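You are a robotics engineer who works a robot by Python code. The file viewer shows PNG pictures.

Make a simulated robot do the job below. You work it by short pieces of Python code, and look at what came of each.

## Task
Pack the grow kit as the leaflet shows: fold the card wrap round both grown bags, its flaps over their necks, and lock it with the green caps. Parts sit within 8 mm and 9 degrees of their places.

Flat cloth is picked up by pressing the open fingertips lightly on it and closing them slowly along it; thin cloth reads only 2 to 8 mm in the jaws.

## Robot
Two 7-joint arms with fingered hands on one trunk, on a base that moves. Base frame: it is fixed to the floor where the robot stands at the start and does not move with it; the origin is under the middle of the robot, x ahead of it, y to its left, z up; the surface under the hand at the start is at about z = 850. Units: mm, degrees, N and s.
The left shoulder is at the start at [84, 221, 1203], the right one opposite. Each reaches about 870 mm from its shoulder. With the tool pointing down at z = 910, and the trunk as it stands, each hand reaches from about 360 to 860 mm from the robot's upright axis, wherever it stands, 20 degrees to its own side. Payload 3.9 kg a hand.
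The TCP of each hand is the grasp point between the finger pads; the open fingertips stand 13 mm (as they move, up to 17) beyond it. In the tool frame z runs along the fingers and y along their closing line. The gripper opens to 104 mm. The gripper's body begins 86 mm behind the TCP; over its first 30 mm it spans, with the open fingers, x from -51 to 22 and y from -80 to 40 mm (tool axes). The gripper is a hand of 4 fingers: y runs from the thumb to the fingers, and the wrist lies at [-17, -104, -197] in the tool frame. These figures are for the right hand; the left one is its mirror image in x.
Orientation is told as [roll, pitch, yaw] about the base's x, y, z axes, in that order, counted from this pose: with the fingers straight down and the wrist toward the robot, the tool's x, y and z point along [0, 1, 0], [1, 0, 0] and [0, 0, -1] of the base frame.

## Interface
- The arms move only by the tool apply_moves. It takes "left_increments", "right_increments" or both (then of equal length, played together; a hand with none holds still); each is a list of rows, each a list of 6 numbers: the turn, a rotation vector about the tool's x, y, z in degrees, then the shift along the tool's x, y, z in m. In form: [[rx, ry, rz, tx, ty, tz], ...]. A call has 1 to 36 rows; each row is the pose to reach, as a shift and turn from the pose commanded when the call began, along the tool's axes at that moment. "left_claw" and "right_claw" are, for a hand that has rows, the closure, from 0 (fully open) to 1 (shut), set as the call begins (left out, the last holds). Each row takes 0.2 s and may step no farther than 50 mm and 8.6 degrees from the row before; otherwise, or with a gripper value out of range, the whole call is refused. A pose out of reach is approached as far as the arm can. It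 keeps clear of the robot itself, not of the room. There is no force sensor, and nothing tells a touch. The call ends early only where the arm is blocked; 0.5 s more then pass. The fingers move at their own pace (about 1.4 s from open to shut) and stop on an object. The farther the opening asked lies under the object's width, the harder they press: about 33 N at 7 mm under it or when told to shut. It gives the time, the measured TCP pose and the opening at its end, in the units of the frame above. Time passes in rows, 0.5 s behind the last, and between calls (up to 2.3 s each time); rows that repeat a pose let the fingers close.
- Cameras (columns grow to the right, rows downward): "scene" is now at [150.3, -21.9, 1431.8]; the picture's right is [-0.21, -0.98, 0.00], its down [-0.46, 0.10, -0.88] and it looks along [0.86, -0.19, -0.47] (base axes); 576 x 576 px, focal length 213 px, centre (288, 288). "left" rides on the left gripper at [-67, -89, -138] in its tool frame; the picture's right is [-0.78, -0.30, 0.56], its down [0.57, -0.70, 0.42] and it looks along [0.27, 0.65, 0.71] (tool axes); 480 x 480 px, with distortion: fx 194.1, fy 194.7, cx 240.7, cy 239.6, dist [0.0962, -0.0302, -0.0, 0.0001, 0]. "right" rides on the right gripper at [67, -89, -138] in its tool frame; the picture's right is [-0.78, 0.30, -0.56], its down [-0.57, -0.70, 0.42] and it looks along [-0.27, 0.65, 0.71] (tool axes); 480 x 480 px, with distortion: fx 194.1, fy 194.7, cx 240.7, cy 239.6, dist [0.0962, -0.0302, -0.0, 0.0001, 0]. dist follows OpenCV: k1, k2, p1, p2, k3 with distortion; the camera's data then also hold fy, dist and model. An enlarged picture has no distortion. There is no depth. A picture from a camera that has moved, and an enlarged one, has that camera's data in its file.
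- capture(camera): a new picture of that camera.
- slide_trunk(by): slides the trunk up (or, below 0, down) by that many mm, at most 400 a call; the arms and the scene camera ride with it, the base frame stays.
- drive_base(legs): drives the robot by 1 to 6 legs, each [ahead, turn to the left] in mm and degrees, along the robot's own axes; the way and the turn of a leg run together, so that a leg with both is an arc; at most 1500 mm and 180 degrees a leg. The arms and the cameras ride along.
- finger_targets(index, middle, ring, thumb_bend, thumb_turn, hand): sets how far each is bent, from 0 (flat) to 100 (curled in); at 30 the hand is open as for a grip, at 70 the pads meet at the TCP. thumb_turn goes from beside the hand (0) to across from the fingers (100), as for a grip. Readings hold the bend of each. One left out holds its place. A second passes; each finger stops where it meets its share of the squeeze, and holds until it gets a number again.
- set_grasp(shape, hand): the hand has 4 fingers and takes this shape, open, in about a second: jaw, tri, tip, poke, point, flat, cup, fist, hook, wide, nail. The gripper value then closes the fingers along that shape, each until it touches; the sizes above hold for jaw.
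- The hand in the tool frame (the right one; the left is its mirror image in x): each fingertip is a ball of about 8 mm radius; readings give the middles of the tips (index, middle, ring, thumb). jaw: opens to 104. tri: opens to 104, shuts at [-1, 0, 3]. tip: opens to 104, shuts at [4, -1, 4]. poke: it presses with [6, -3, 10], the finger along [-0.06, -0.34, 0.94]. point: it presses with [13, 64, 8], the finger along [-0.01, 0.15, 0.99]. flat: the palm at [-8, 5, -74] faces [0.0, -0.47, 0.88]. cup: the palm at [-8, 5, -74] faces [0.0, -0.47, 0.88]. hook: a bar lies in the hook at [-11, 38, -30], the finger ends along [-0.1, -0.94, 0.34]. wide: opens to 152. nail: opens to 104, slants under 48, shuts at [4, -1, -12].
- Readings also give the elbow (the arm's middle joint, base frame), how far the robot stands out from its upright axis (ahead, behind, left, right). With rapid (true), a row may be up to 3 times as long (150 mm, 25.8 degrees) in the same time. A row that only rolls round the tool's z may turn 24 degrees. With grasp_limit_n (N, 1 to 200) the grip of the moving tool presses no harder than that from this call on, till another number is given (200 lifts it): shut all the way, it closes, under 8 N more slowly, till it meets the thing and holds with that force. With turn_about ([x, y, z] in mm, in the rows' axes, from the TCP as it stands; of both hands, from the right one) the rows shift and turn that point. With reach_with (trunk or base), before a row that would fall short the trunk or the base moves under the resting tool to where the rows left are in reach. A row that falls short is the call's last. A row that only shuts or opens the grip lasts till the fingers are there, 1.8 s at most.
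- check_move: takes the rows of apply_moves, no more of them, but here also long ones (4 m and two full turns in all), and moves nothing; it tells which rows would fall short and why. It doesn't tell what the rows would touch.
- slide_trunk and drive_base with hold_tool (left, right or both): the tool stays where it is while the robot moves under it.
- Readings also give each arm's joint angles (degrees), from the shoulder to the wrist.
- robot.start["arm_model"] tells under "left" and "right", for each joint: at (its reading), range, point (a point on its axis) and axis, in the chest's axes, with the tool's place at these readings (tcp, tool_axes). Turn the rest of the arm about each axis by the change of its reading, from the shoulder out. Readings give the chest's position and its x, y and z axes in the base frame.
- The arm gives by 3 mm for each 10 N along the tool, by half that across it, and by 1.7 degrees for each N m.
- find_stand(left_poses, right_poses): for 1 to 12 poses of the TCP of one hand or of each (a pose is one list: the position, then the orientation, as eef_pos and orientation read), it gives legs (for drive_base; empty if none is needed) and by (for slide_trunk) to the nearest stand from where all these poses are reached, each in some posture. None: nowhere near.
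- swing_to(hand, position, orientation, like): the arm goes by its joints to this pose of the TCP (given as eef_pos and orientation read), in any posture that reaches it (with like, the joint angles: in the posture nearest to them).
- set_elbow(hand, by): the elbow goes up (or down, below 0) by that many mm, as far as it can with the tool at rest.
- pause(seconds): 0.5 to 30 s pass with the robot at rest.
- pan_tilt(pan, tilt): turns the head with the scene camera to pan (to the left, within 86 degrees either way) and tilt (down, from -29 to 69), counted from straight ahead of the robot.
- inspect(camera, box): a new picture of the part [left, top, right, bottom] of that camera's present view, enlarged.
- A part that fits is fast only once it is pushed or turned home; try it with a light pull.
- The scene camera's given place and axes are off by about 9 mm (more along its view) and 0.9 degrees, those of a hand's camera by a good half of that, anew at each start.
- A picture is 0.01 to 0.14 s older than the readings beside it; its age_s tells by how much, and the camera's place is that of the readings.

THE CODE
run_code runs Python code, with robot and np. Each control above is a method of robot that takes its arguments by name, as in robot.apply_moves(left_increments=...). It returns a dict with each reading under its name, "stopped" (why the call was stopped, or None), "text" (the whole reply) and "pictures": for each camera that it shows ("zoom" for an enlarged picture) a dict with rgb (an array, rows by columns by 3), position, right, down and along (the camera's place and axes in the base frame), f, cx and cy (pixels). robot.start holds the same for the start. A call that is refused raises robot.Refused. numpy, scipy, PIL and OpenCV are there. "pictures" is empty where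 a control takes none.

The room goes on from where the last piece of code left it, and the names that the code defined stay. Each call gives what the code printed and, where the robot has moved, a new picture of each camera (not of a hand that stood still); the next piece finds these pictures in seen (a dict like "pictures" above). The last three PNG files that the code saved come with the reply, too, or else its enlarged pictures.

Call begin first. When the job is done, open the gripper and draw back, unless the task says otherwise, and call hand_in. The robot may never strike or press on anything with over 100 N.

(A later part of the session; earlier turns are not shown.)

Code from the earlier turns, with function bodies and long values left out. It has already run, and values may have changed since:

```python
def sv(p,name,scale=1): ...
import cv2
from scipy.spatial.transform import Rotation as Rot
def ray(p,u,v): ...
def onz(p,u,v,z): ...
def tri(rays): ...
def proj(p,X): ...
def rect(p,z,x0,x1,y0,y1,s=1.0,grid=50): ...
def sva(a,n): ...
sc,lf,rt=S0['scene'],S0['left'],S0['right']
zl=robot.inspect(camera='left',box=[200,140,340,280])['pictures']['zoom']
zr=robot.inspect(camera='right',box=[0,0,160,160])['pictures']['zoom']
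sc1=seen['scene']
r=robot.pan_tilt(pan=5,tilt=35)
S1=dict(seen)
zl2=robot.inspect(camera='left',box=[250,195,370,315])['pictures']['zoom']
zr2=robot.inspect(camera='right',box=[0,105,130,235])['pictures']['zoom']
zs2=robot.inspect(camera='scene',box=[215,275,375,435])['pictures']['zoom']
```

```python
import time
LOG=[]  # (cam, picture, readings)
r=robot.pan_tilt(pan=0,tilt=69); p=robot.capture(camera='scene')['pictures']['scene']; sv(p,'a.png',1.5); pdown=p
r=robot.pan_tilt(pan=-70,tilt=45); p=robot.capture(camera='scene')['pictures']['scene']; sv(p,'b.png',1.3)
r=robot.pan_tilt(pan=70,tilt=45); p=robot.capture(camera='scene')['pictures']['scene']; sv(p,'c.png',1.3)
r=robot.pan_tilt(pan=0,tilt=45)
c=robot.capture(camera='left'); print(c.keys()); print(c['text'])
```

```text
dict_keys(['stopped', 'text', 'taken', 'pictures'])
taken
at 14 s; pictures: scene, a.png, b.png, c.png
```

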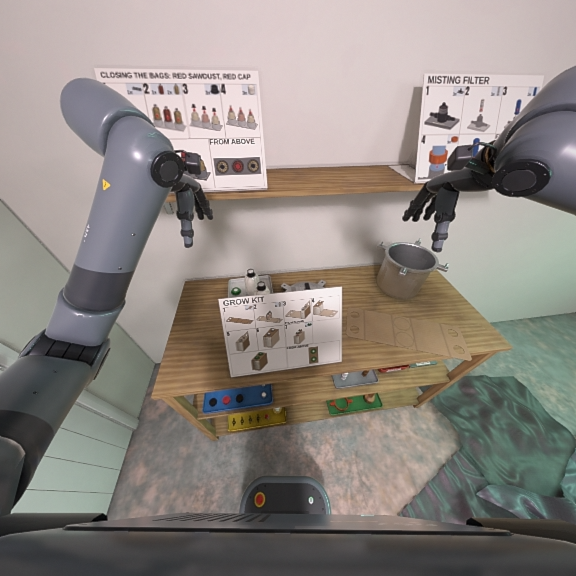

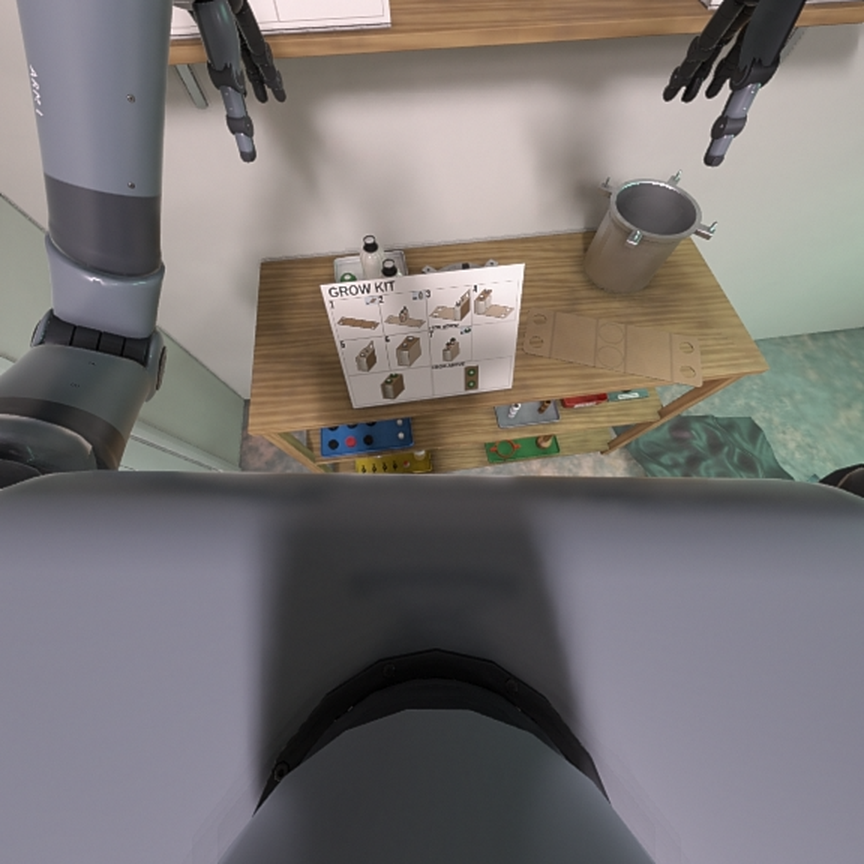

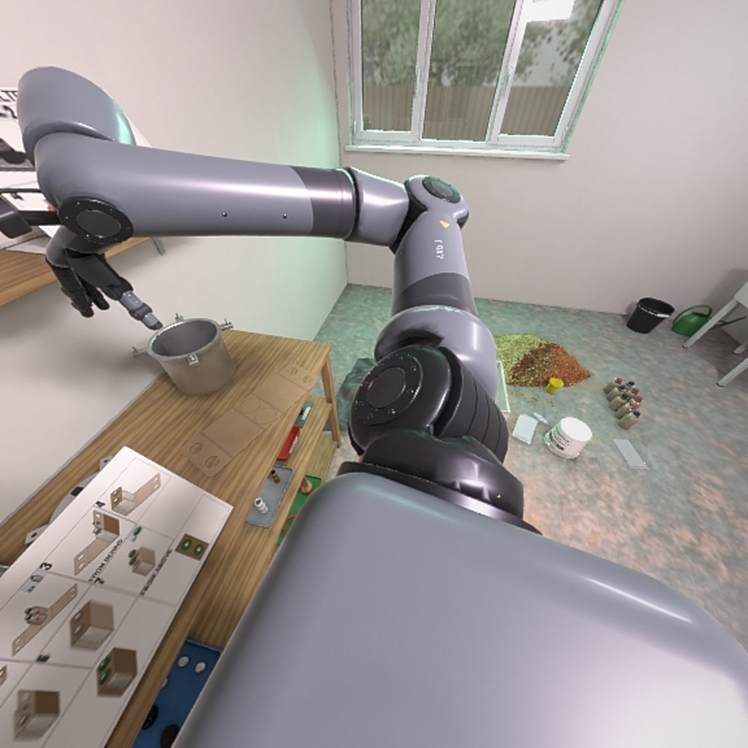

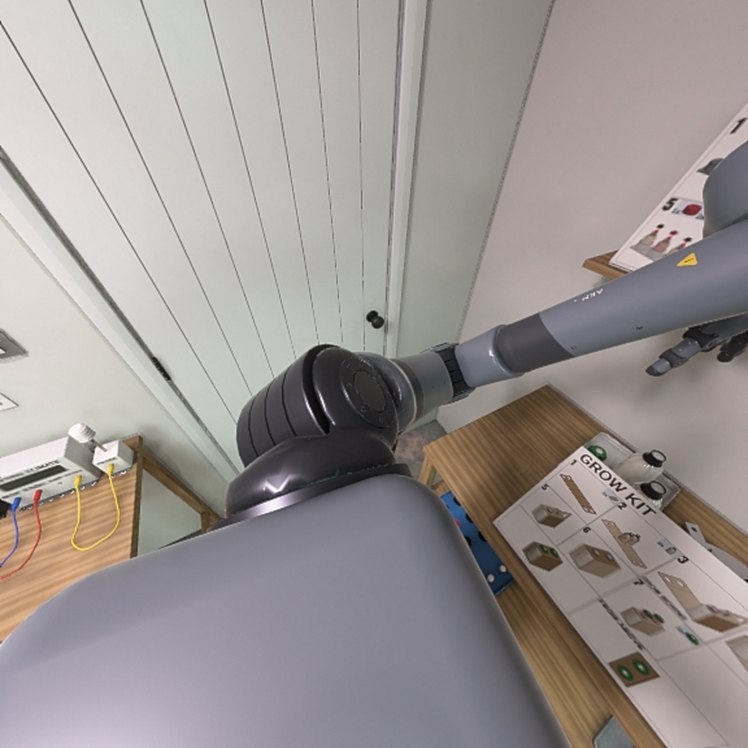

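```python
p=seen['scene']
for z in (200,300): print(z,[onz(p,u,v,z) for u,v in [(288,476),(250,482),(240,510),(332,510)]])
print('tarp',[onz(p,u,v,0) for u,v in [(400,512),(440,400),(520,378)]])
R0=np.array([[0,1,0],[1,0,0],[0,0,-1.]]).T
def o2R(o): return Rot.from_euler('xyz',o,degrees=True).as_matrix()@R0
def R2o(R): return Rot.from_matrix(R@R0.T).as_euler('xyz',degrees=True)
ST={}
def upd(r):
    ST.update({k:v for k,v in r.items() if k not in('pictures','text')}); 
    if r.get('stopped'): print('STOPPED:',r['stopped'])
    return r
upd(robot.pause(seconds=0.5))
def pose(h): return np.array(ST[h+'_eef_pos'],float),o2R(ST[h+'_orientation'])
CMD={}
def sync(h=None):
    for k in ([h] if h else ['left','right']): CMD[k]=pose(k)
sync()
def show(h=None):
    for k in ([h] if h else ['left','right']):
        print(k,'pos',np.array(ST[k+'_eef_pos']),'ori',np.array(ST[k+'_orientation']),'gap',ST[k+'_finger_gap'],'err',pose(k)[0]-CMD[k][0],'elb',np.array(ST[k+'_elbow']),'q',np.array(ST[k+'_joint angles']))
def interp(P0,P1,step,astep,n=None):
    p0,Ra=P0;p1,Rb=P1
    rv=Rot.from_matrix(Ra.T@Rb).as_rotvec()
    if n is None: n=max(1,int(np.ceil(max(np.linalg.norm(p1-p0)/step,np.degrees(np.linalg.norm(rv))/astep)-1e-9)))
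    return [(p0+(p1-p0)*i/n,Ra@Rot.from_rotvec(rv*i/n).as_matrix()) for i in range(1,n+1)]
def rows(P0,path):
    p0,Ra=P0
    return [[float(x) for x in np.r_[np.degrees(Rot.from_matrix(Ra.T@R).as_rotvec()),Ra.T@(p-p0)/1000]] for p,R in path]
LAST={}
def play(paths,claw={},**kw):
    n=max(len(v) for v in paths.values())
    paths={h:list(v)+[v[-1]]*(n-len(v)) for h,v in paths.items()}
    for i in range(0,n,36):
        a={}
        for h,v in paths.items():
            a[h+'_increments']=rows(CMD[h],v[i:i+36])
            if h in claw and claw[h] is not None: a[h+'_claw']=float(claw[h])
        r=upd(robot.apply_moves(**a,**kw)); LAST['r']=r
        bad=bool(r.get('stopped'))
        for h,v in paths.items():
            CMD[h]=v[i:i+36][-1]
            if np.linalg.norm(pose(h)[0]-CMD[h][0])>15: bad=True
        if bad:
            print('!! short/blocked:',[l for l in r['text'].split('\n') if not l.startswith(('left_','right_','chest','trunk','robot x','stands','head'))])
            for h in paths: sync(h)
            raise RuntimeError('move fell short')
    return r
def mkpath(h,wps,step=30,astep=6):
    P=CMD[h];path=[]
    for w in wps:
        p=P[0] if w[0] is None else np.array(w[0],float)
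        R=P[1] if w[1] is None else (np.array(w[1]) if np.ndim(w[1])==2 else o2R(w[1]))
        path+=interp(P,(p,R),step,astep);P=(p,R)
    return path
def mv(h,p=None,o=None,step=30,astep=6,claw=None,**kw):
    return play({h:mkpath(h,[(p,o)],step,astep)},{h:claw},**kw)
def mvs(h,wps,step=30,astep=6,claw=None,**kw):
    return play({h:mkpath(h,wps,step,astep)},{h:claw},**kw)
def rel(h,d,**kw): return mv(h,CMD[h][0]+np.array(d,float),None,**kw)
def grip(h,c,n=1,**kw): return play({h:[CMD[h]]*n},{h:c},**kw)
def chk(h,wps):
    path=mkpath(h,wps,1e9,1e9)
    r=robot.check_move(**{h+'_increments':rows(CMD[h],path)}); print(r['text']); return r
AM=robot.start['arm_model']
def fk(h,q):
    m=AM[h]; T=np.eye(4); pts=[]
    for i in range(7):
        a=np.array(m['axis'][i]);a/=np.linalg.norm(a);c=np.array(m['point'][i])
        pts.append(T[:3,:3]@c+T[:3,3])
        Rm=Rot.from_rotvec(a*np.radians(q[i]-m['at'][i])).as_matrix()
        Ti=np.eye(4);Ti[:3,:3]=Rm;Ti[:3,3]=c-Rm@c;T=T@Ti
    return np.array(pts),T[:3,:3]@np.array(m['tcp'])+T[:3,3],T[:3,:3]@np.array(m['tool_axes']).T
def arm(h):
    pts,t,R=fk(h,ST[h+'_joint angles']);C=np.array(ST['chest axes']).T;c=np.array(ST['chest position'])
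    return pts@C.T+c,C@t+c
print(arm('left'));show()
```

```text
200 [array([233.1,  -0. , 200. ]), array([210.4, 191.8, 200. ]), array([112.5, 226.7, 200. ]), array([ 112.5, -207.8,  200. ])]
300 [array([226.8,  -0. , 300. ]), array([205.6, 178.6, 300. ]), array([114.5, 211.1, 300. ]), array([ 114.4, -193.5,  300. ])]
tarp [array([ 101.1, -599. ,    0. ]), array([  656.4, -1093.6,    -0. ]), array([  813.7, -1790.6,     0. ])]
(array([[  69.9,  153.4, 1447.1],
       [  84.4,  221.1, 1452.8],
       [ 142.5,  264.4, 1405.1],
       [ 300.1,  354.7, 1310.9],
       [ 362.6,  301.9, 1389. ],
       [ 465.6,  221.8, 1590.1],
       [ 498.7,  221.9, 1546.2]]), array([ 569.8,  205.4, 1393.5]))
left pos [ 570.5  205.7 1393.2] ori [0. 0. 0.] gap 103.5 err [0. 0. 0.] elb [ 296.7  357.3 1311.1] q [  44.9   35.5  -10.4  119.3   36.5 -115.3   37.8]
right pos [ 540.4 -277.1 1411.3] ori [0. 0. 0.] gap 103.5 err [0. 0. 0.] elb [ 161.8 -493.5 1517.1] q [ 53.6  95.6 -31.7 127.2  81.7 -75.1  51.5]
at 14 s; pictures: scene
```

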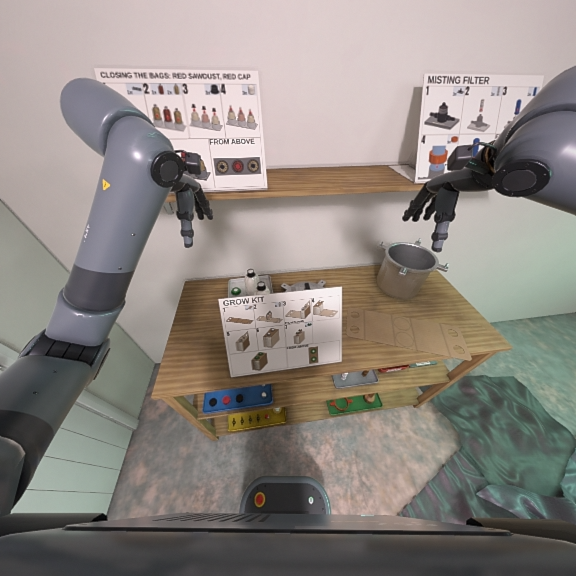

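```python
CAL={'left':[],'right':[],'scene':[]}
def cap(c):
    return robot.capture(camera=c)['pictures'][c]
def calshot(h):
    upd(robot.pause(seconds=0.6))
    p=cap(h); CAL[h].append((p,pose(h))); return p
W=[((560,-420,1200),(0,0,0)),((580,-520,1060),(0,0,-20)),((620,-430,1020),(0,0,-45)),((540,-600,1060),(0,0,-5))]
chk('right',W)
ims=[]
for w in W:
    mv('right',*w,step=40,astep=8); ims.append(calshot('right')['rgb']); show('right')
sva(np.vstack([np.hstack(ims[:2]),np.hstack(ims[2:])]).astype(np.uint8),'a.png')
```

```text
every row is in reach
right fingertips at the last pose, as now bent (base frame): [[599.0, -594.0, 1057.0], [598.0, -617.0, 1056.0], [596.0, -641.0, 1060.0], [480.0, -596.0, 1059.0]]
right pos [ 556.7 -421.  1202.5] ori [0. 0. 0.] gap 103.7 err [-3.3 -1.   2.5] elb [ 119.  -504.4 1498.4] q [ 26.7 100.8 -44.3 115.7  66.8 -37.5  42.7]
right pos [ 579.6 -520.1 1062.6] ori [ -0.1   0.  -20.1] gap 103.7 err [-0.4 -0.1  2.6] elb [ 150.5 -497.5 1400.5] q [ 23.1  81.3 -51.8  90.3  45.4 -34.5  60.1]
right pos [ 619.6 -428.1 1020.8] ori [ -0.1   0.2 -45. ] gap 103.7 err [-0.4  1.9  0.8] elb [ 210.  -446.3 1315.1] q [ 29.2  59.4 -51.6  84.   25.6 -62.2  88.9]
right pos [ 537.8 -598.7 1059.5] ori [ 0.1 -0.1 -5.2] gap 103.7 err [-2.2  1.3 -0.5] elb [ 143.  -506.4 1431.7] q [ 25.6  88.6 -57.1  81.8  90.6 -20.7   7.3]
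at 25 s; pictures: scene, right, a.png
```

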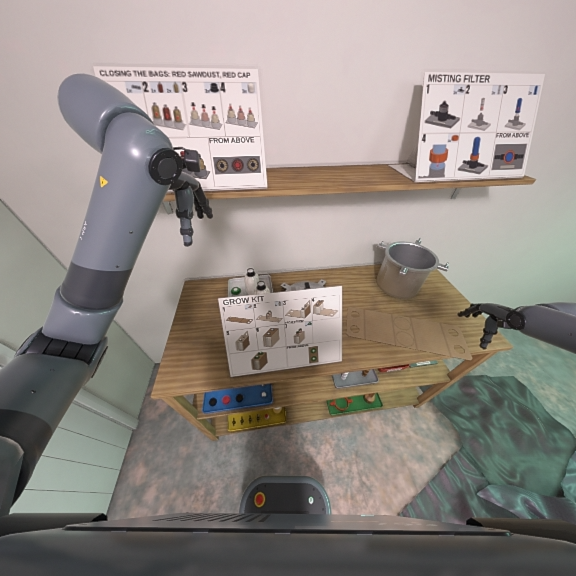

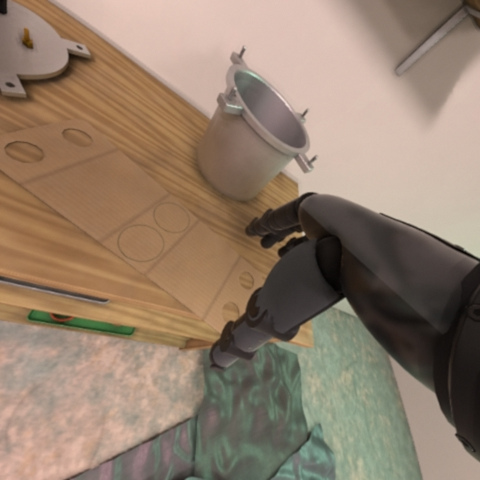

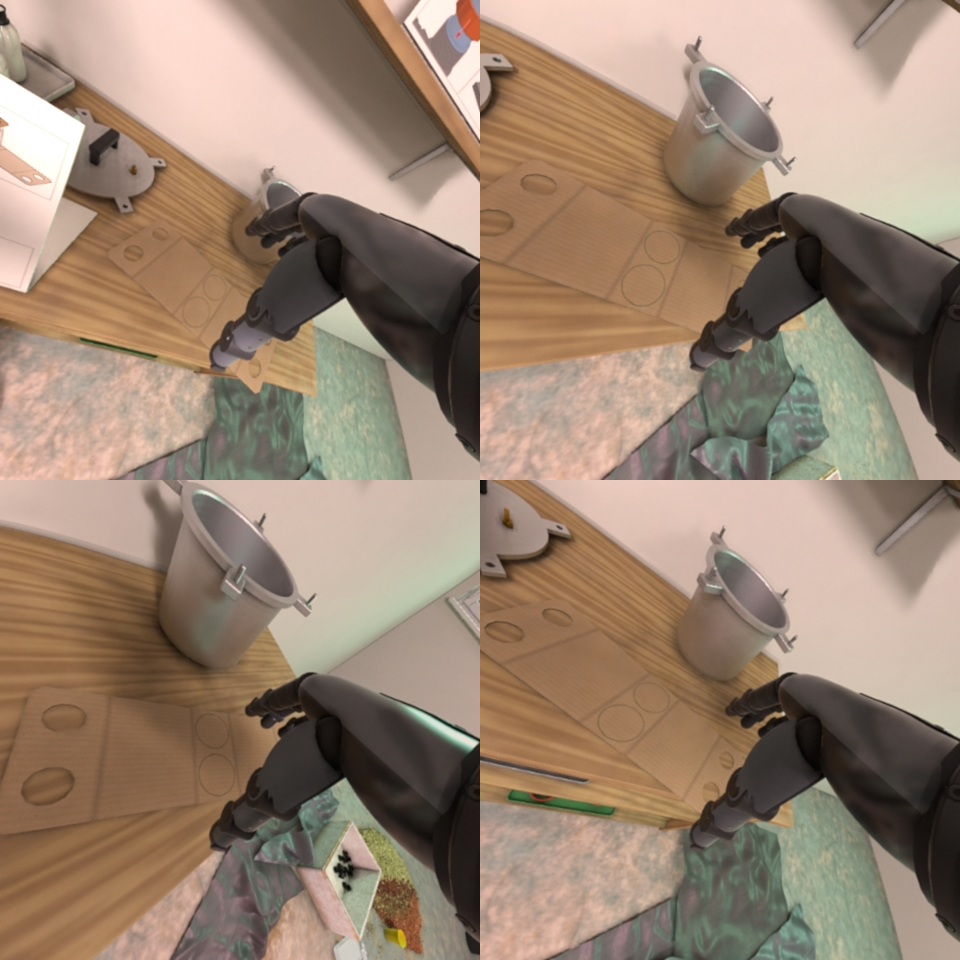

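```python
W=[((560,-560,1080),(20,0,0)),((580,-500,1100),(20,15,-15)),((560,-500,1100),(0,25,-10)),((560,-520,1080),(-15,10,-25)),((600,-500,1080),(0,-20,-10)),((600,-500,1120),(25,0,25)),((560,-420,1200),(30,0,20)),((520,-380,1250),(20,15,30))]
chk('right',W)
ims=[]
for w in W:
    mv('right',*w,step=40,astep=8); ims.append(calshot('right')['rgb']); show('right')
sva(np.vstack([np.hstack(ims[:4]),np.hstack(ims[4:])]).astype(np.uint8),'a.png')
```

```text
every row is in reach
right fingertips at the last pose, as now bent (base frame): [[563.0, -342.0, 1236.0], [573.0, -361.0, 1228.0], [584.0, -382.0, 1223.0], [469.0, -410.0, 1265.0]]
right pos [ 558.5 -560.7 1079.9] ori [20.2 -0.2  0. ] gap 103.7 err [-1.5 -0.7 -0.1] elb [ 166.9 -496.5 1396.7] q [ 27.5  80.6 -43.4  64.2 127.9 -42.8 -27. ]
right pos [ 579.9 -500.4 1100.6] ori [ 20.1  15.  -14.8] gap 103.7 err [-0.1 -0.4  0.6] elb [ 185.9 -493.4 1429.4] q [ 40.7  83.7 -58.8  78.2 105.3 -43.4  19.9]
right pos [ 558.3 -501.9 1099.1] ori [  0.   24.9 -10.3] gap 103.7 err [-1.7 -1.9 -0.9] elb [ 210.6 -482.3 1430.1] q [ 48.8  80.5 -65.5  80.6  87.4 -59.3  22.4]
right pos [ 558.2 -521.3 1080. ] ori [-15.2  10.2 -25.3] gap 103.7 err [-1.8 -1.3  0. ] elb [ 190.9 -494.9 1431.9] q [ 45.6  83.8 -73.5  93.2  53.  -54.   58.9]
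right pos [ 599.3 -499.3 1080.6] ori [  0.1 -19.9 -10.1] gap 103.7 err [-0.7  0.7  0.6] elb [ 122.7 -504.5 1381.1] q [ 10.7  80.8 -45.5  87.2 -11.7 -14.7 102.9]
right pos [ 599.4 -499.8 1120. ] ori [24.8 -0.1 25. ] gap 103.8 err [-0.6  0.2  0. ] elb [ 279.1 -421.8 1358.3] q [  55.8   58.  -110.7   12.6    8.9   78.4  106.9]
right pos [ 559.4 -420.8 1200.9] ori [30.   0.1 19.8] gap 103.8 err [-0.6 -0.8  0.9] elb [ 172.7 -497.7 1457.3] q [ 46.9  89.9 -74.3  69.9 -20.7  55.6 129.7]
right pos [ 518.9 -382.  1249.1] ori [19.9 15.1 29.9] gap 103.8 err [-1.1 -2.  -0.9] elb [ 173.4 -492.6 1499.4] q [ 62.4  94.4 -76.4  79.9 -47.6  66.6 147.9]
at 42 s; pictures: scene, right, a.png
```

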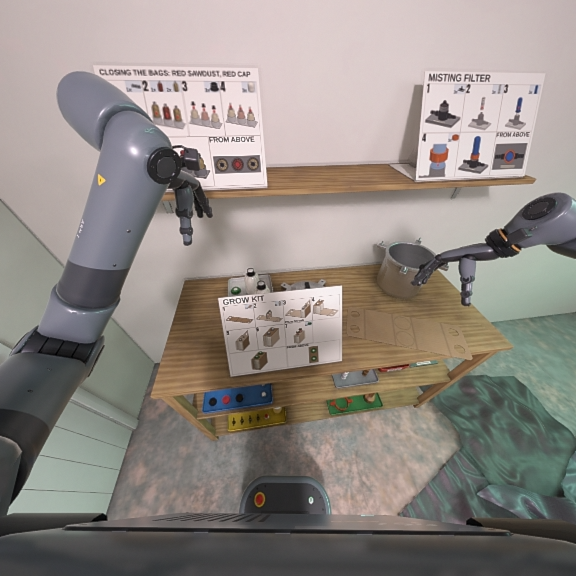

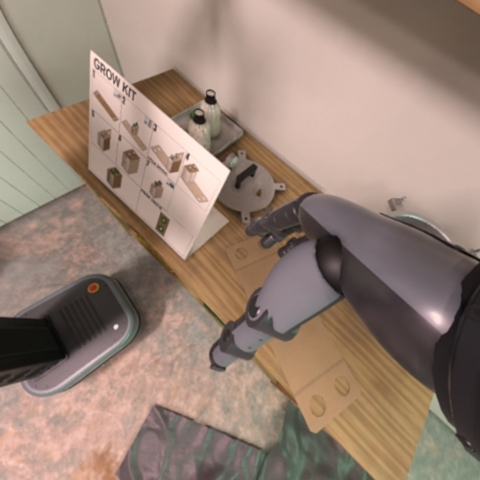

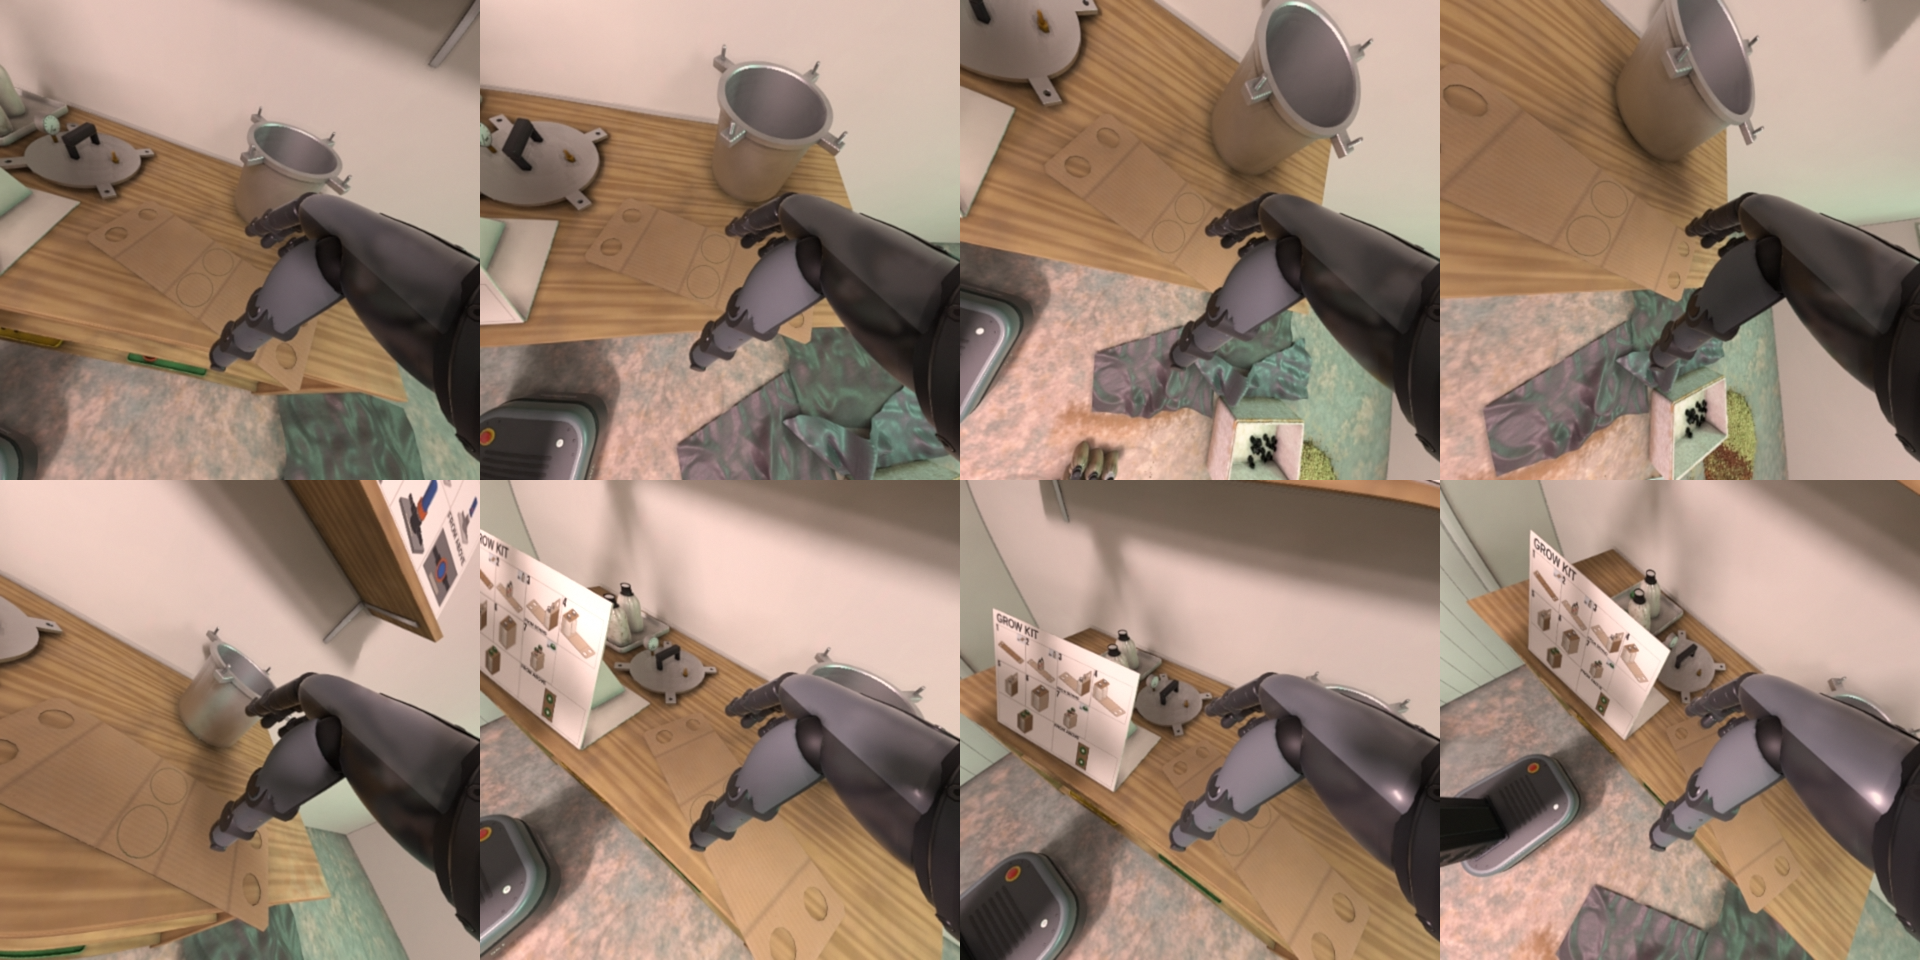

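```python
mv('right',(520,-400,1250),(0,0,0),step=40,astep=8); calshot('right'); show('right')
W=[((560,260,1280),(0,0,0)),((600,300,1250),(0,0,-25)),((580,330,1230),(-20,0,-10)),((600,200,1250),(0,15,0)),((560,120,1270),(15,0,15)),((600,300,1230),(0,-15,10)),((560,380,1200),(-20,15,-20)),((620,250,1240),(10,10,-15))]
chk('left',W)
ims=[]
for w in W:
    mv('left',*w,step=40,astep=8); ims.append(calshot('left')['rgb']); show('left')
sva(np.vstack([np.hstack(ims[:4]),np.hstack(ims[4:])]).astype(np.uint8),'a.png')
```

```text
right pos [ 517.8 -400.1 1249.5] ori [ 0.1 -0.2  0. ] gap 103.8 err [-2.2 -0.1 -0.5] elb [ 146.1 -412.7 1230.6] q [  10.2   39.    29.6  107.8 -135.7   95.1  172.4]
every row is in reach
left fingertips at the last pose, as now bent (base frame): [[672.0, 224.0, 1225.0], [679.0, 246.0, 1228.0], [687.0, 268.0, 1236.0], [563.0, 265.0, 1249.0]]
left pos [ 558.7  260.8 1279.7] ori [0. 0. 0.] gap 103.5 err [-1.3  0.8 -0.3] elb [ 206.8  430.5 1285.1] q [ 24.1  49.9 -11.1 125.3  40.7 -94.8  39.2]
left pos [ 598.7  298.2 1250.8] ori [ -0.3   0.1 -24.9] gap 103.5 err [-1.3 -1.8  0.8] elb [ 204.4  437.9 1287.7] q [ 24.7  51.6  -6.3 110.2  59.1 -82.2   5. ]
left pos [ 580.2  329.6 1230.6] ori [-19.8   0.1 -10. ] gap 103.5 err [ 0.2 -0.4  0.6] elb [ 171.8  435.2 1265.3] q [ 15.7  47.8   5.4 107.8  65.8 -80.8  15.1]
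left pos [ 600.7  200.2 1248.5] ori [ 0.  15.1 -0.1] gap 103.5 err [ 0.7  0.2 -1.5] elb [ 283.8  385.1 1307.5] q [  42.6   43.1  -26.1  105.5   47.2 -101.1   42.3]
left pos [ 559.7  118.2 1268.3] ori [14.9  0.  14.9] gap 103.5 err [-0.3 -1.8 -1.7] elb [ 323.2  353.1 1339.4] q [  55.5   41.2  -51.2  116.6   31.9 -115.1   72.2]
left pos [ 599.4  299.7 1230.9] ori [ -0.1 -15.1  10. ] gap 103.5 err [-0.6 -0.3  0.9] elb [ 161.9  491.1 1364.8] q [ 21.2  74.5 -32.  123.6  25.  -63.2  69.5]
left pos [ 559.6  380.7 1199.4] ori [-20.1  15.  -20. ] gap 103.5 err [-0.4  0.7 -0.6] elb [ 184.   488.7 1400.7] q [ 31.5  77.3 -26.7  91.9  99.7 -72.    3.3]
left pos [ 621.7  250.7 1240.3] ori [ 10.   10.  -15.2] gap 103.5 err [1.7 0.7 0.3] elb [ 261.6  445.4 1396.8] q [ 50.7  64.7 -45.5 107.2  58.3 -78.3  30.4]
at 62 s; pictures: scene, right, left, a.png
```

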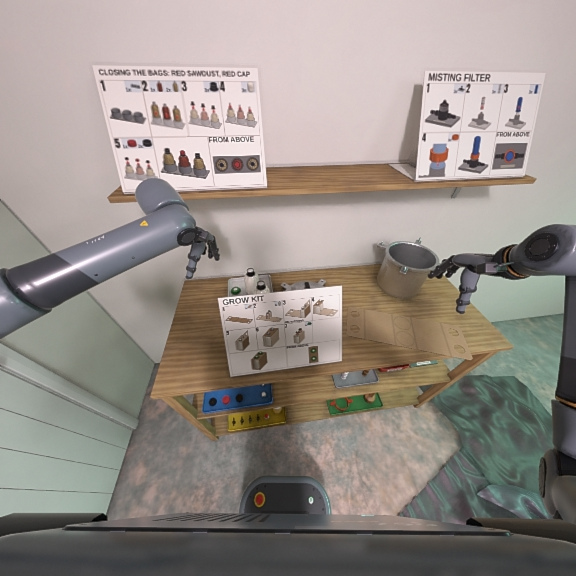

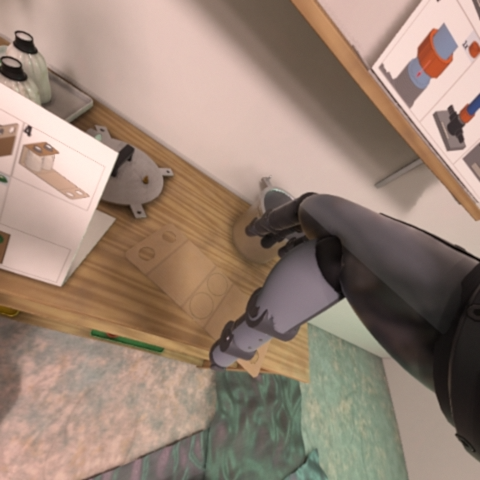

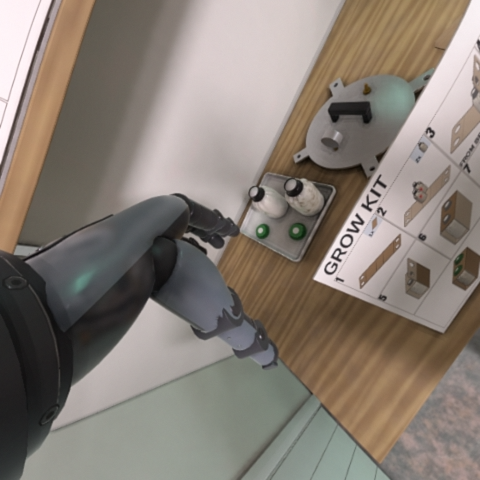

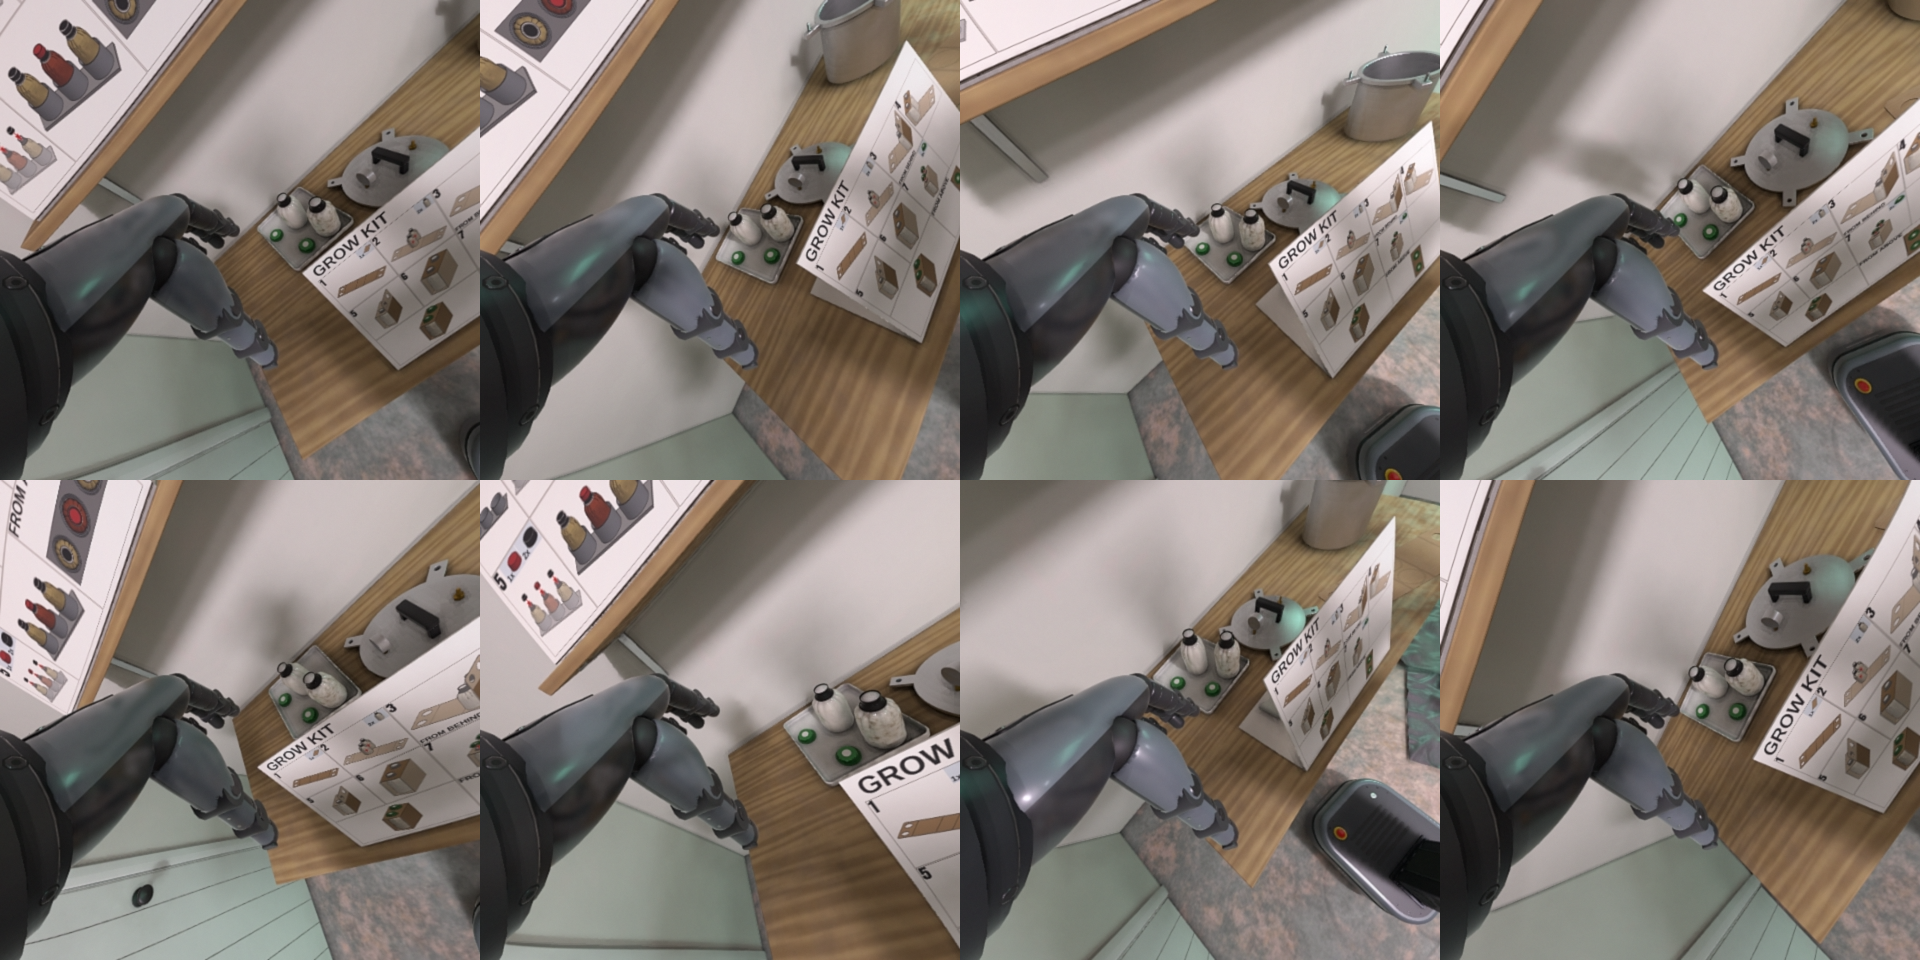

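```python
from scipy.optimize import least_squares
PICS=[('left',p) for p,_ in CAL['left']]+[('right',p) for p,_ in CAL['right']]+[('left',lf),('right',rt),('left',S1['left']),('right',S1['right'])]+[('scene',q) for q in (sc,sc1,S1['scene'],pdown,seen['scene'],zs2)]
sift=cv2.SIFT_create(nfeatures=4000,contrastThreshold=0.015)
mR=np.full((480,480),255,np.uint8); cv2.fillPoly(mR,[np.array([(235,225),(300,185),(380,200),(480,250),(480,470),(440,410),(345,310),(290,350),(215,382),(200,350),(255,270)])],0)
mL=mR[:,::-1].copy()
def camrays(p,uv):
    if 'dist' in p and p['dist'] is not None:
        K=np.array([[p['f'],0,p['cx']],[0,p.get('fy',p['f']),p['cy']],[0,0,1.]])
        xy=cv2.undistortPointsIter(uv.reshape(-1,1,2).astype(float),K,np.array(p['dist'],float),None,None,(3,50,1e-9))[:,0]
    else: xy=(uv-[p['cx'],p['cy']])/p['f']
    d=np.c_[xy,np.ones(len(xy))]; return d/np.linalg.norm(d,axis=1,keepdims=True)
def camR(p): return np.array([p['right'],p['down'],p['along']],float).T
def feats(c,p):
    g=cv2.cvtColor(p['rgb'].astype(np.uint8),cv2.COLOR_RGB2GRAY); g=cv2.resize(g,None,fx=2,fy=2,interpolation=cv2.INTER_CUBIC)
    m=None if c=='scene' else cv2.resize(mL if c=='left' else mR,None,fx=2,fy=2,interpolation=0)
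    k,d=sift.detectAndCompute(g,m)
    uv=(np.array([x.pt for x in k])-0.25+0.5)/2-0.5
    d=np.sqrt(d/ (d.sum(1,keepdims=True)+1e-9))
    return camrays(p,uv),d.astype(np.float32),uv
F=[feats(c,p) for c,p in PICS]
bf=cv2.BFMatcher()
M=[]
for i in range(len(PICS)):
    for j in range(i+1,len(PICS)):
        oi,oj=PICS[i][1]['position'],PICS[j][1]['position']; b=oj-oi
        if np.linalg.norm(b)<40: continue
        ms=[m for m,n in bf.knnMatch(F[i][1],F[j][1],k=2) if m.distance<0.72*n.distance]
        if len(ms)<8: continue
        a=np.array([m.queryIdx for m in ms]);c=np.array([m.trainIdx for m in ms])
        di=F[i][0][a]@camR(PICS[i][1]).T; dj=F[j][0][c]@camR(PICS[j][1]).T
        bn=b/np.linalg.norm(b); e=np.einsum('ij,ij->i',np.cross(di,dj),np.tile(bn,(len(a),1)))/np.sqrt(np.linalg.norm(np.cross(di,bn),axis=1)**2+np.linalg.norm(np.cross(dj,bn),axis=1)**2)
        ok=np.abs(e)<(0.015 if PICS[i][0]==PICS[j][0] else 0.03)
        if ok.sum()>=8:
            idx=np.where(ok)[0]; idx=np.random.permutation(idx)[:80]
            M.append((i,j,F[i][0][a[idx]],F[j][0][c[idx]]))
print(len(M),sum(len(m[2]) for m in M))
CN=['left','right','scene']
def resid(x):
    Ps=[]
    for k,(c,p) in enumerate(PICS):
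        v=x[6*CN.index(c):][:6]; w=x[18+6*k:][:6] if len(x)>18 else np.zeros(6)
        R=camR(p); Ps.append((p['position']+R@v[3:]+w[3:],Rot.from_rotvec(np.radians(w[:3])).as_matrix()@R@Rot.from_rotvec(np.radians(v[:3])).as_matrix()))
    out=[]
    for i,j,a,c in M:
        b=Ps[j][0]-Ps[i][0];bn=b/np.linalg.norm(b);di=a@Ps[i][1].T;dj=c@Ps[j][1].T
        out.append(np.cross(di,dj)@bn/np.sqrt(np.sum(np.cross(di,bn)**2,1)+np.sum(np.cross(dj,bn)**2,1))*194/0.3)
    out.append(x[:18]/np.tile([.5,.5,.5,5,5,5],3)*0.5)
    if len(x)>18: out.append(x[18:]/np.tile([.08,.08,.08,.7,.7,.7],len(PICS)))
    return np.concatenate(out)
t=time.time()
s=least_squares(resid,np.zeros(18),loss='soft_l1',f_scale=1.5)
np.set_printoptions(precision=2,suppress=True)
print(s.x.reshape(3,6),np.median(np.abs(resid(np.zeros(18))))*.3,np.median(np.abs(s.fun))*.3,time.time()-t)
X18=s.x
```

```text
321 16444
[[ 0.12  0.63  0.23 -2.54  0.38 -2.44]
 [ 0.02 -0.02  0.06 -4.4  -2.27 -4.32]
 [ 0.01  0.17 -0.78 -3.18 13.35 11.1 ]] 0.4388096723917593 0.17958095881216754 5.642312049865723
at 62 s; pictures: none, as the robot has not moved
```

```python
from scipy.sparse import lil_matrix
n=18+6*len(PICS); m=len(resid(np.zeros(n))); J=lil_matrix((m,n),dtype=int); r0=0
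for i,j,a,c in M:
    for k in (i,j):
        J[r0:r0+len(a),18+6*k:24+6*k]=1; ci=CN.index(PICS[k][0]); J[r0:r0+len(a),6*ci:6*ci+6]=1
    r0+=len(a)
for k in range(n): J[r0+k,k]=1
t=time.time()
s2=least_squares(resid,np.r_[X18,np.zeros(n-18)],loss='soft_l1',f_scale=1.5,jac_sparsity=J,max_nfev=25,x_scale=np.tile([.1,.1,.1,1,1,1],n//6))
print(s2.x[:18].reshape(3,6),np.median(np.abs(s2.fun))*.3,time.time()-t)
print(s2.x[18:].reshape(-1,6))
```

```text
[[ 0.1   0.45  0.35 -1.25 -0.57 -5.63]
 [ 0.05 -0.08  0.03 -3.23 -1.87 -4.43]
 [-0.02  0.09 -0.75 -1.15 12.93 10.08]] 0.08484615262447522 93.81018114089966
[[-0.   -0.06  0.05 -0.9   1.27 -0.12]
 [-0.05  0.09  0.05  1.05  0.21  0.74]
 [-0.01  0.06  0.08 -0.07 -1.64  0.84]
 [-0.04  0.05  0.02  0.36 -0.37  0.25]
 [ 0.08 -0.03  0.03 -0.5  -0.19 -1.  ]
 [ 0.05 -0.12 -0.02  0.53  0.28 -0.02]
 [ 0.04  0.04 -0.06  0.38 -0.08 -0.16]
 [ 0.04  0.02 -0.05  0.3  -0.14 -0.44]
 [ 0.05  0.1   0.02  0.51  0.34  0.16]
 [ 0.02 -0.02  0.01  0.44 -1.03 -0.27]
 [ 0.01  0.02 -0.11  0.69  0.16 -0.63]
 [ 0.05 -0.04  0.06 -0.54  0.47  0.11]
 [ 0.08 -0.02  0.   -1.43 -0.79  0.47]
 [-0.04 -0.04  0.03  0.06 -0.06  0.73]
 [-0.11  0.01 -0.05 -0.08 -0.12 -0.17]
 [-0.07 -0.1  -0.09  0.31  0.11  0.88]
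 [-0.03 -0.03  0.03 -0.17 -0.69 -0.05]
 [ 0.02  0.02 -0.01  2.24 -0.13 -0.08]
 [-0.04 -0.02  0.07 -0.72  1.35 -1.09]
 [-0.03  0.09  0.06  0.21  0.33 -0.09]
 [-0.03 -0.04  0.03  0.43 -0.37 -0.6 ]
 [ 0.02 -0.04 -0.05 -1.13  0.86  0.53]
 [ 0.02  0.06 -0.02 -1.13  0.75  0.07]
 [-0.05  0.02 -0.12 -0.31 -0.52 -0.39]
 [-0.05 -0.02  0.02 -0.55 -0.07  0.34]
 [ 0.   -0.01 -0.02 -0.33  0.27 -0.03]
 [ 0.07 -0.01  0.04 -0.03 -0.72  0.37]
 [ 0.01  0.01  0.01  0.53  0.01 -0.33]
 [-0.02  0.06  0.03 -0.06 -0.05  0.53]
 [ 0.    0.04  0.02  0.43 -0.56 -0.45]
 [-0.05 -0.09 -0.03 -0.35  1.97 -0.15]]
at 62 s; pictures: none, as the robot has not moved
```

```python
XC={c:s2.x[6*i:6*i+6].copy() for i,c in enumerate(CN)}
def fix(c,p):
    if p.get('fixed'): return p
    v=XC[c];R=camR(p);q=dict(p);q['position']=np.array(p['position'])+R@v[3:];R2=R@Rot.from_rotvec(np.radians(v[:3])).as_matrix()
    q['right'],q['down'],q['along']=R2.T; q['fixed']=True; return q
def cap(c): return fix(c,robot.capture(camera=c)['pictures'][c])
def zoom(c,box): return fix(c,robot.inspect(camera=c,box=[int(round(b)) for b in box])['pictures']['zoom'])
def zoomat(c,X,half=40,p=None):
    p=p or cap(c); u,v=proj(p,X); N=p['rgb'].shape[0]
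    u=min(max(u,half),N-half); v=min(max(v,half),N-half)
    return zoom(c,[u-half,v-half,u+half,v+half])
np.set_printoptions(precision=1,suppress=True)
zl,zr,zl2,zr2,zs2=fix('left',zl),fix('right',zr),fix('left',zl2),fix('right',zr2),fix('scene',zs2)
print('far bag top',tri([ray(zl2,276/2,270/2),ray(zr2,540/2,238/2),ray(zs2,294/1.6,208/1.6),ray(zl,240/1.6,224/1.6),ray(zr,361/1.6,211/1.6)]))
print('near bag top',tri([ray(zl2,502/2,330/2),ray(zr2,501/2,439/2),ray(zs2,348/1.6,290/1.6),ray(zl,424/1.6,241/1.6),ray(zr,323/1.6,345/1.6)]))
print('far cap',tri([ray(zl2,229/2,494/2),ray(zr2,340/2,322/2),ray(zs2,200/1.6,310/1.6),ray(zl,238/1.6,474/1.6)]))
print('near cap',tri([ray(zl2,443/2,587/2),ray(zr2,273/2,537/2)]))
ims=[rect(fix('right',CAL['right'][k][0]),850,500,850,-800,-230,1.5,50) for k in (1,2,6,8)]
sva(np.vstack([np.hstack(ims[:2]),np.hstack(ims[2:])]),'a.png')
```

```text
far bag top (array([893.7, 175.6, 992.3]), [2.1974158793752516, 0.46046287247103707, 1.3654515545526569, 0.8218218313925318, 1.3604960739290528])
near bag top (array([807.6, 118.7, 992.2]), [1.402242781986287, 0.5779993137924926, 1.963280498101158, 0.7443193839035519, 1.3817118714357695])
far cap (array([892.4, 265. , 866.6]), [1.7135437870833965, 0.34085280706946386, 1.3230949015575941, 0.6851634166041644])
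near cap (array([792.5, 203.5, 863.5]), [0.31370389975520846, 0.31370389975521396])
at 62 s; pictures: a.png
```

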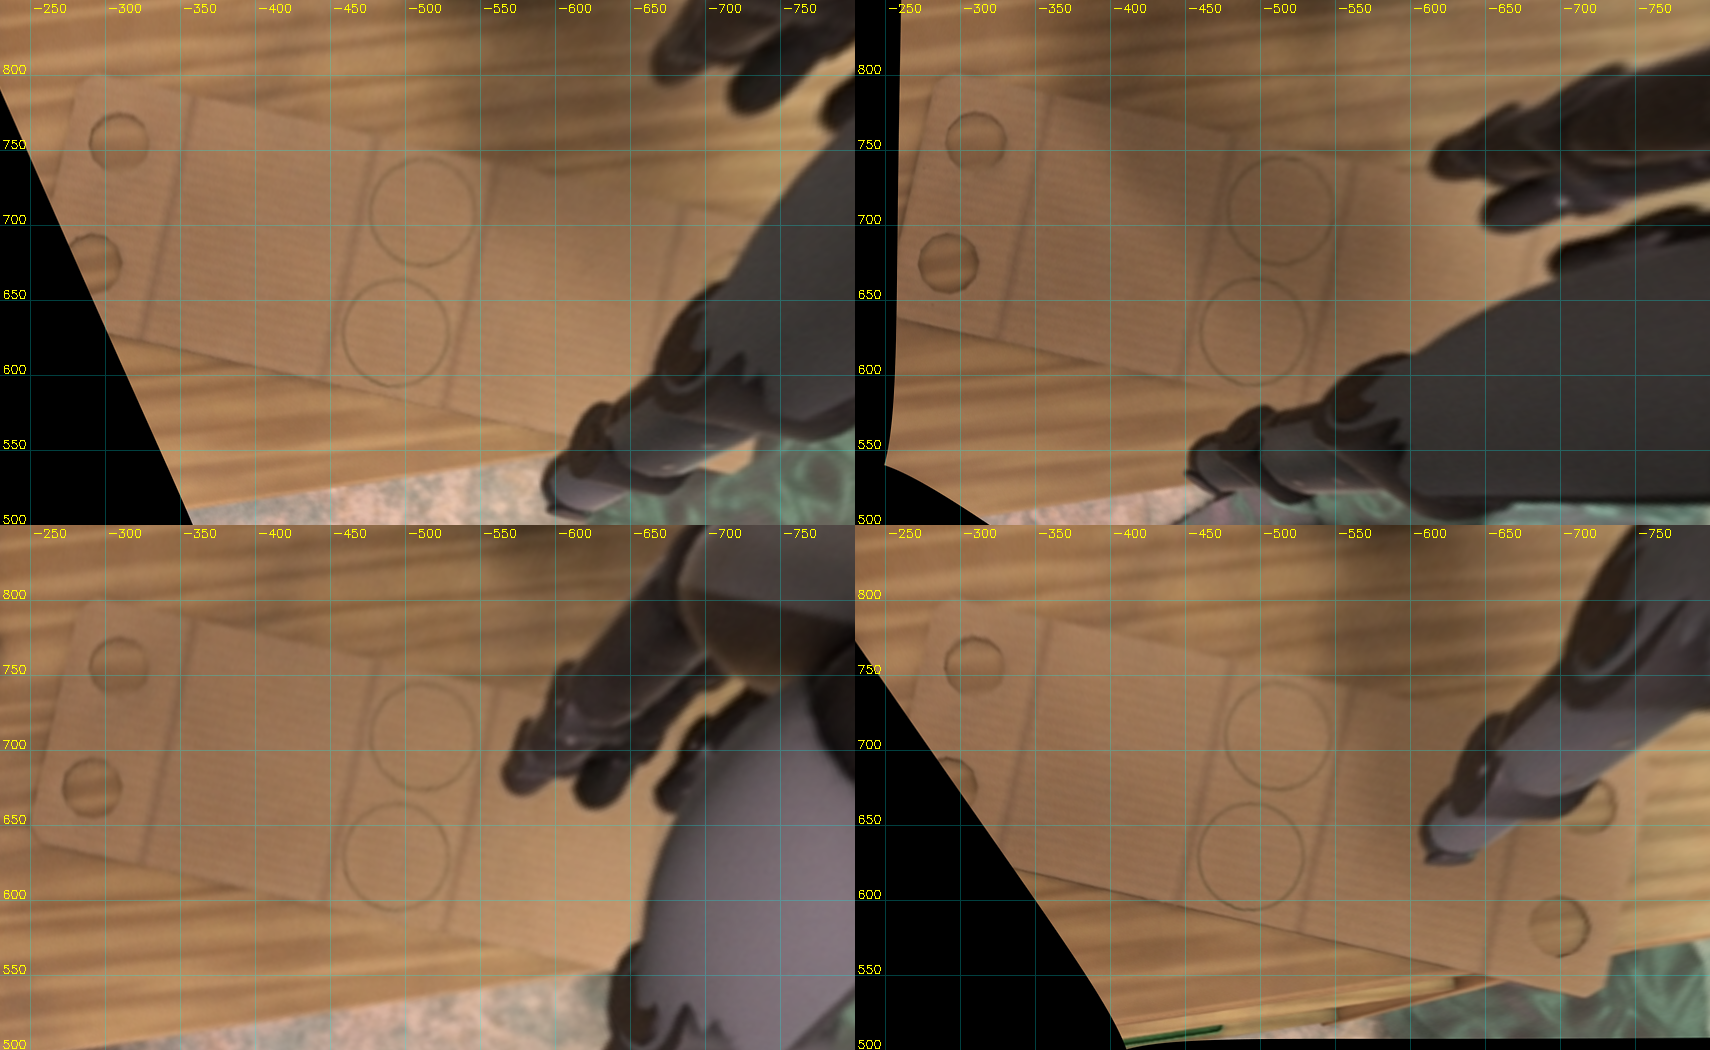

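```python
upd(robot.swing_to(hand='right',position=[480,-450,1250],orientation=[0,0,0],like=[26,80,-40,115,60,-50,45])); sync('right'); show('right')
mvs('right',[((560,-450,1050),(0,0,-20)),((600,-450,950),(0,0,-20))],step=35)
show('right')
p=cap('right')
z=zoomat('right',(674,-320,850),70,p); sv(z,'a.png',2)
z=zoomat('right',(620,-450,850),70,p); sv(z,'b.png',2)
```

```text
right pos [ 478.4 -449.7 1250.2] ori [-0.1  0.1  0. ] gap 103.8 err [0. 0. 0.] elb [  43.2 -483.9 1564.5] q [ 60.8 123.9 -79.  129.5  81.5 -31.6  32.7]
right pos [ 601.1 -450.3  949.6] ori [  0.   -0.1 -20. ] gap 103.8 err [ 1.1 -0.3 -0.4] elb [ 225.3 -462.9 1364.1] q [ 43.7  68.4 -89.4  76.1  23.7 -24.6  94.3]
at 70 s; pictures: scene, right, a.png, b.png
```

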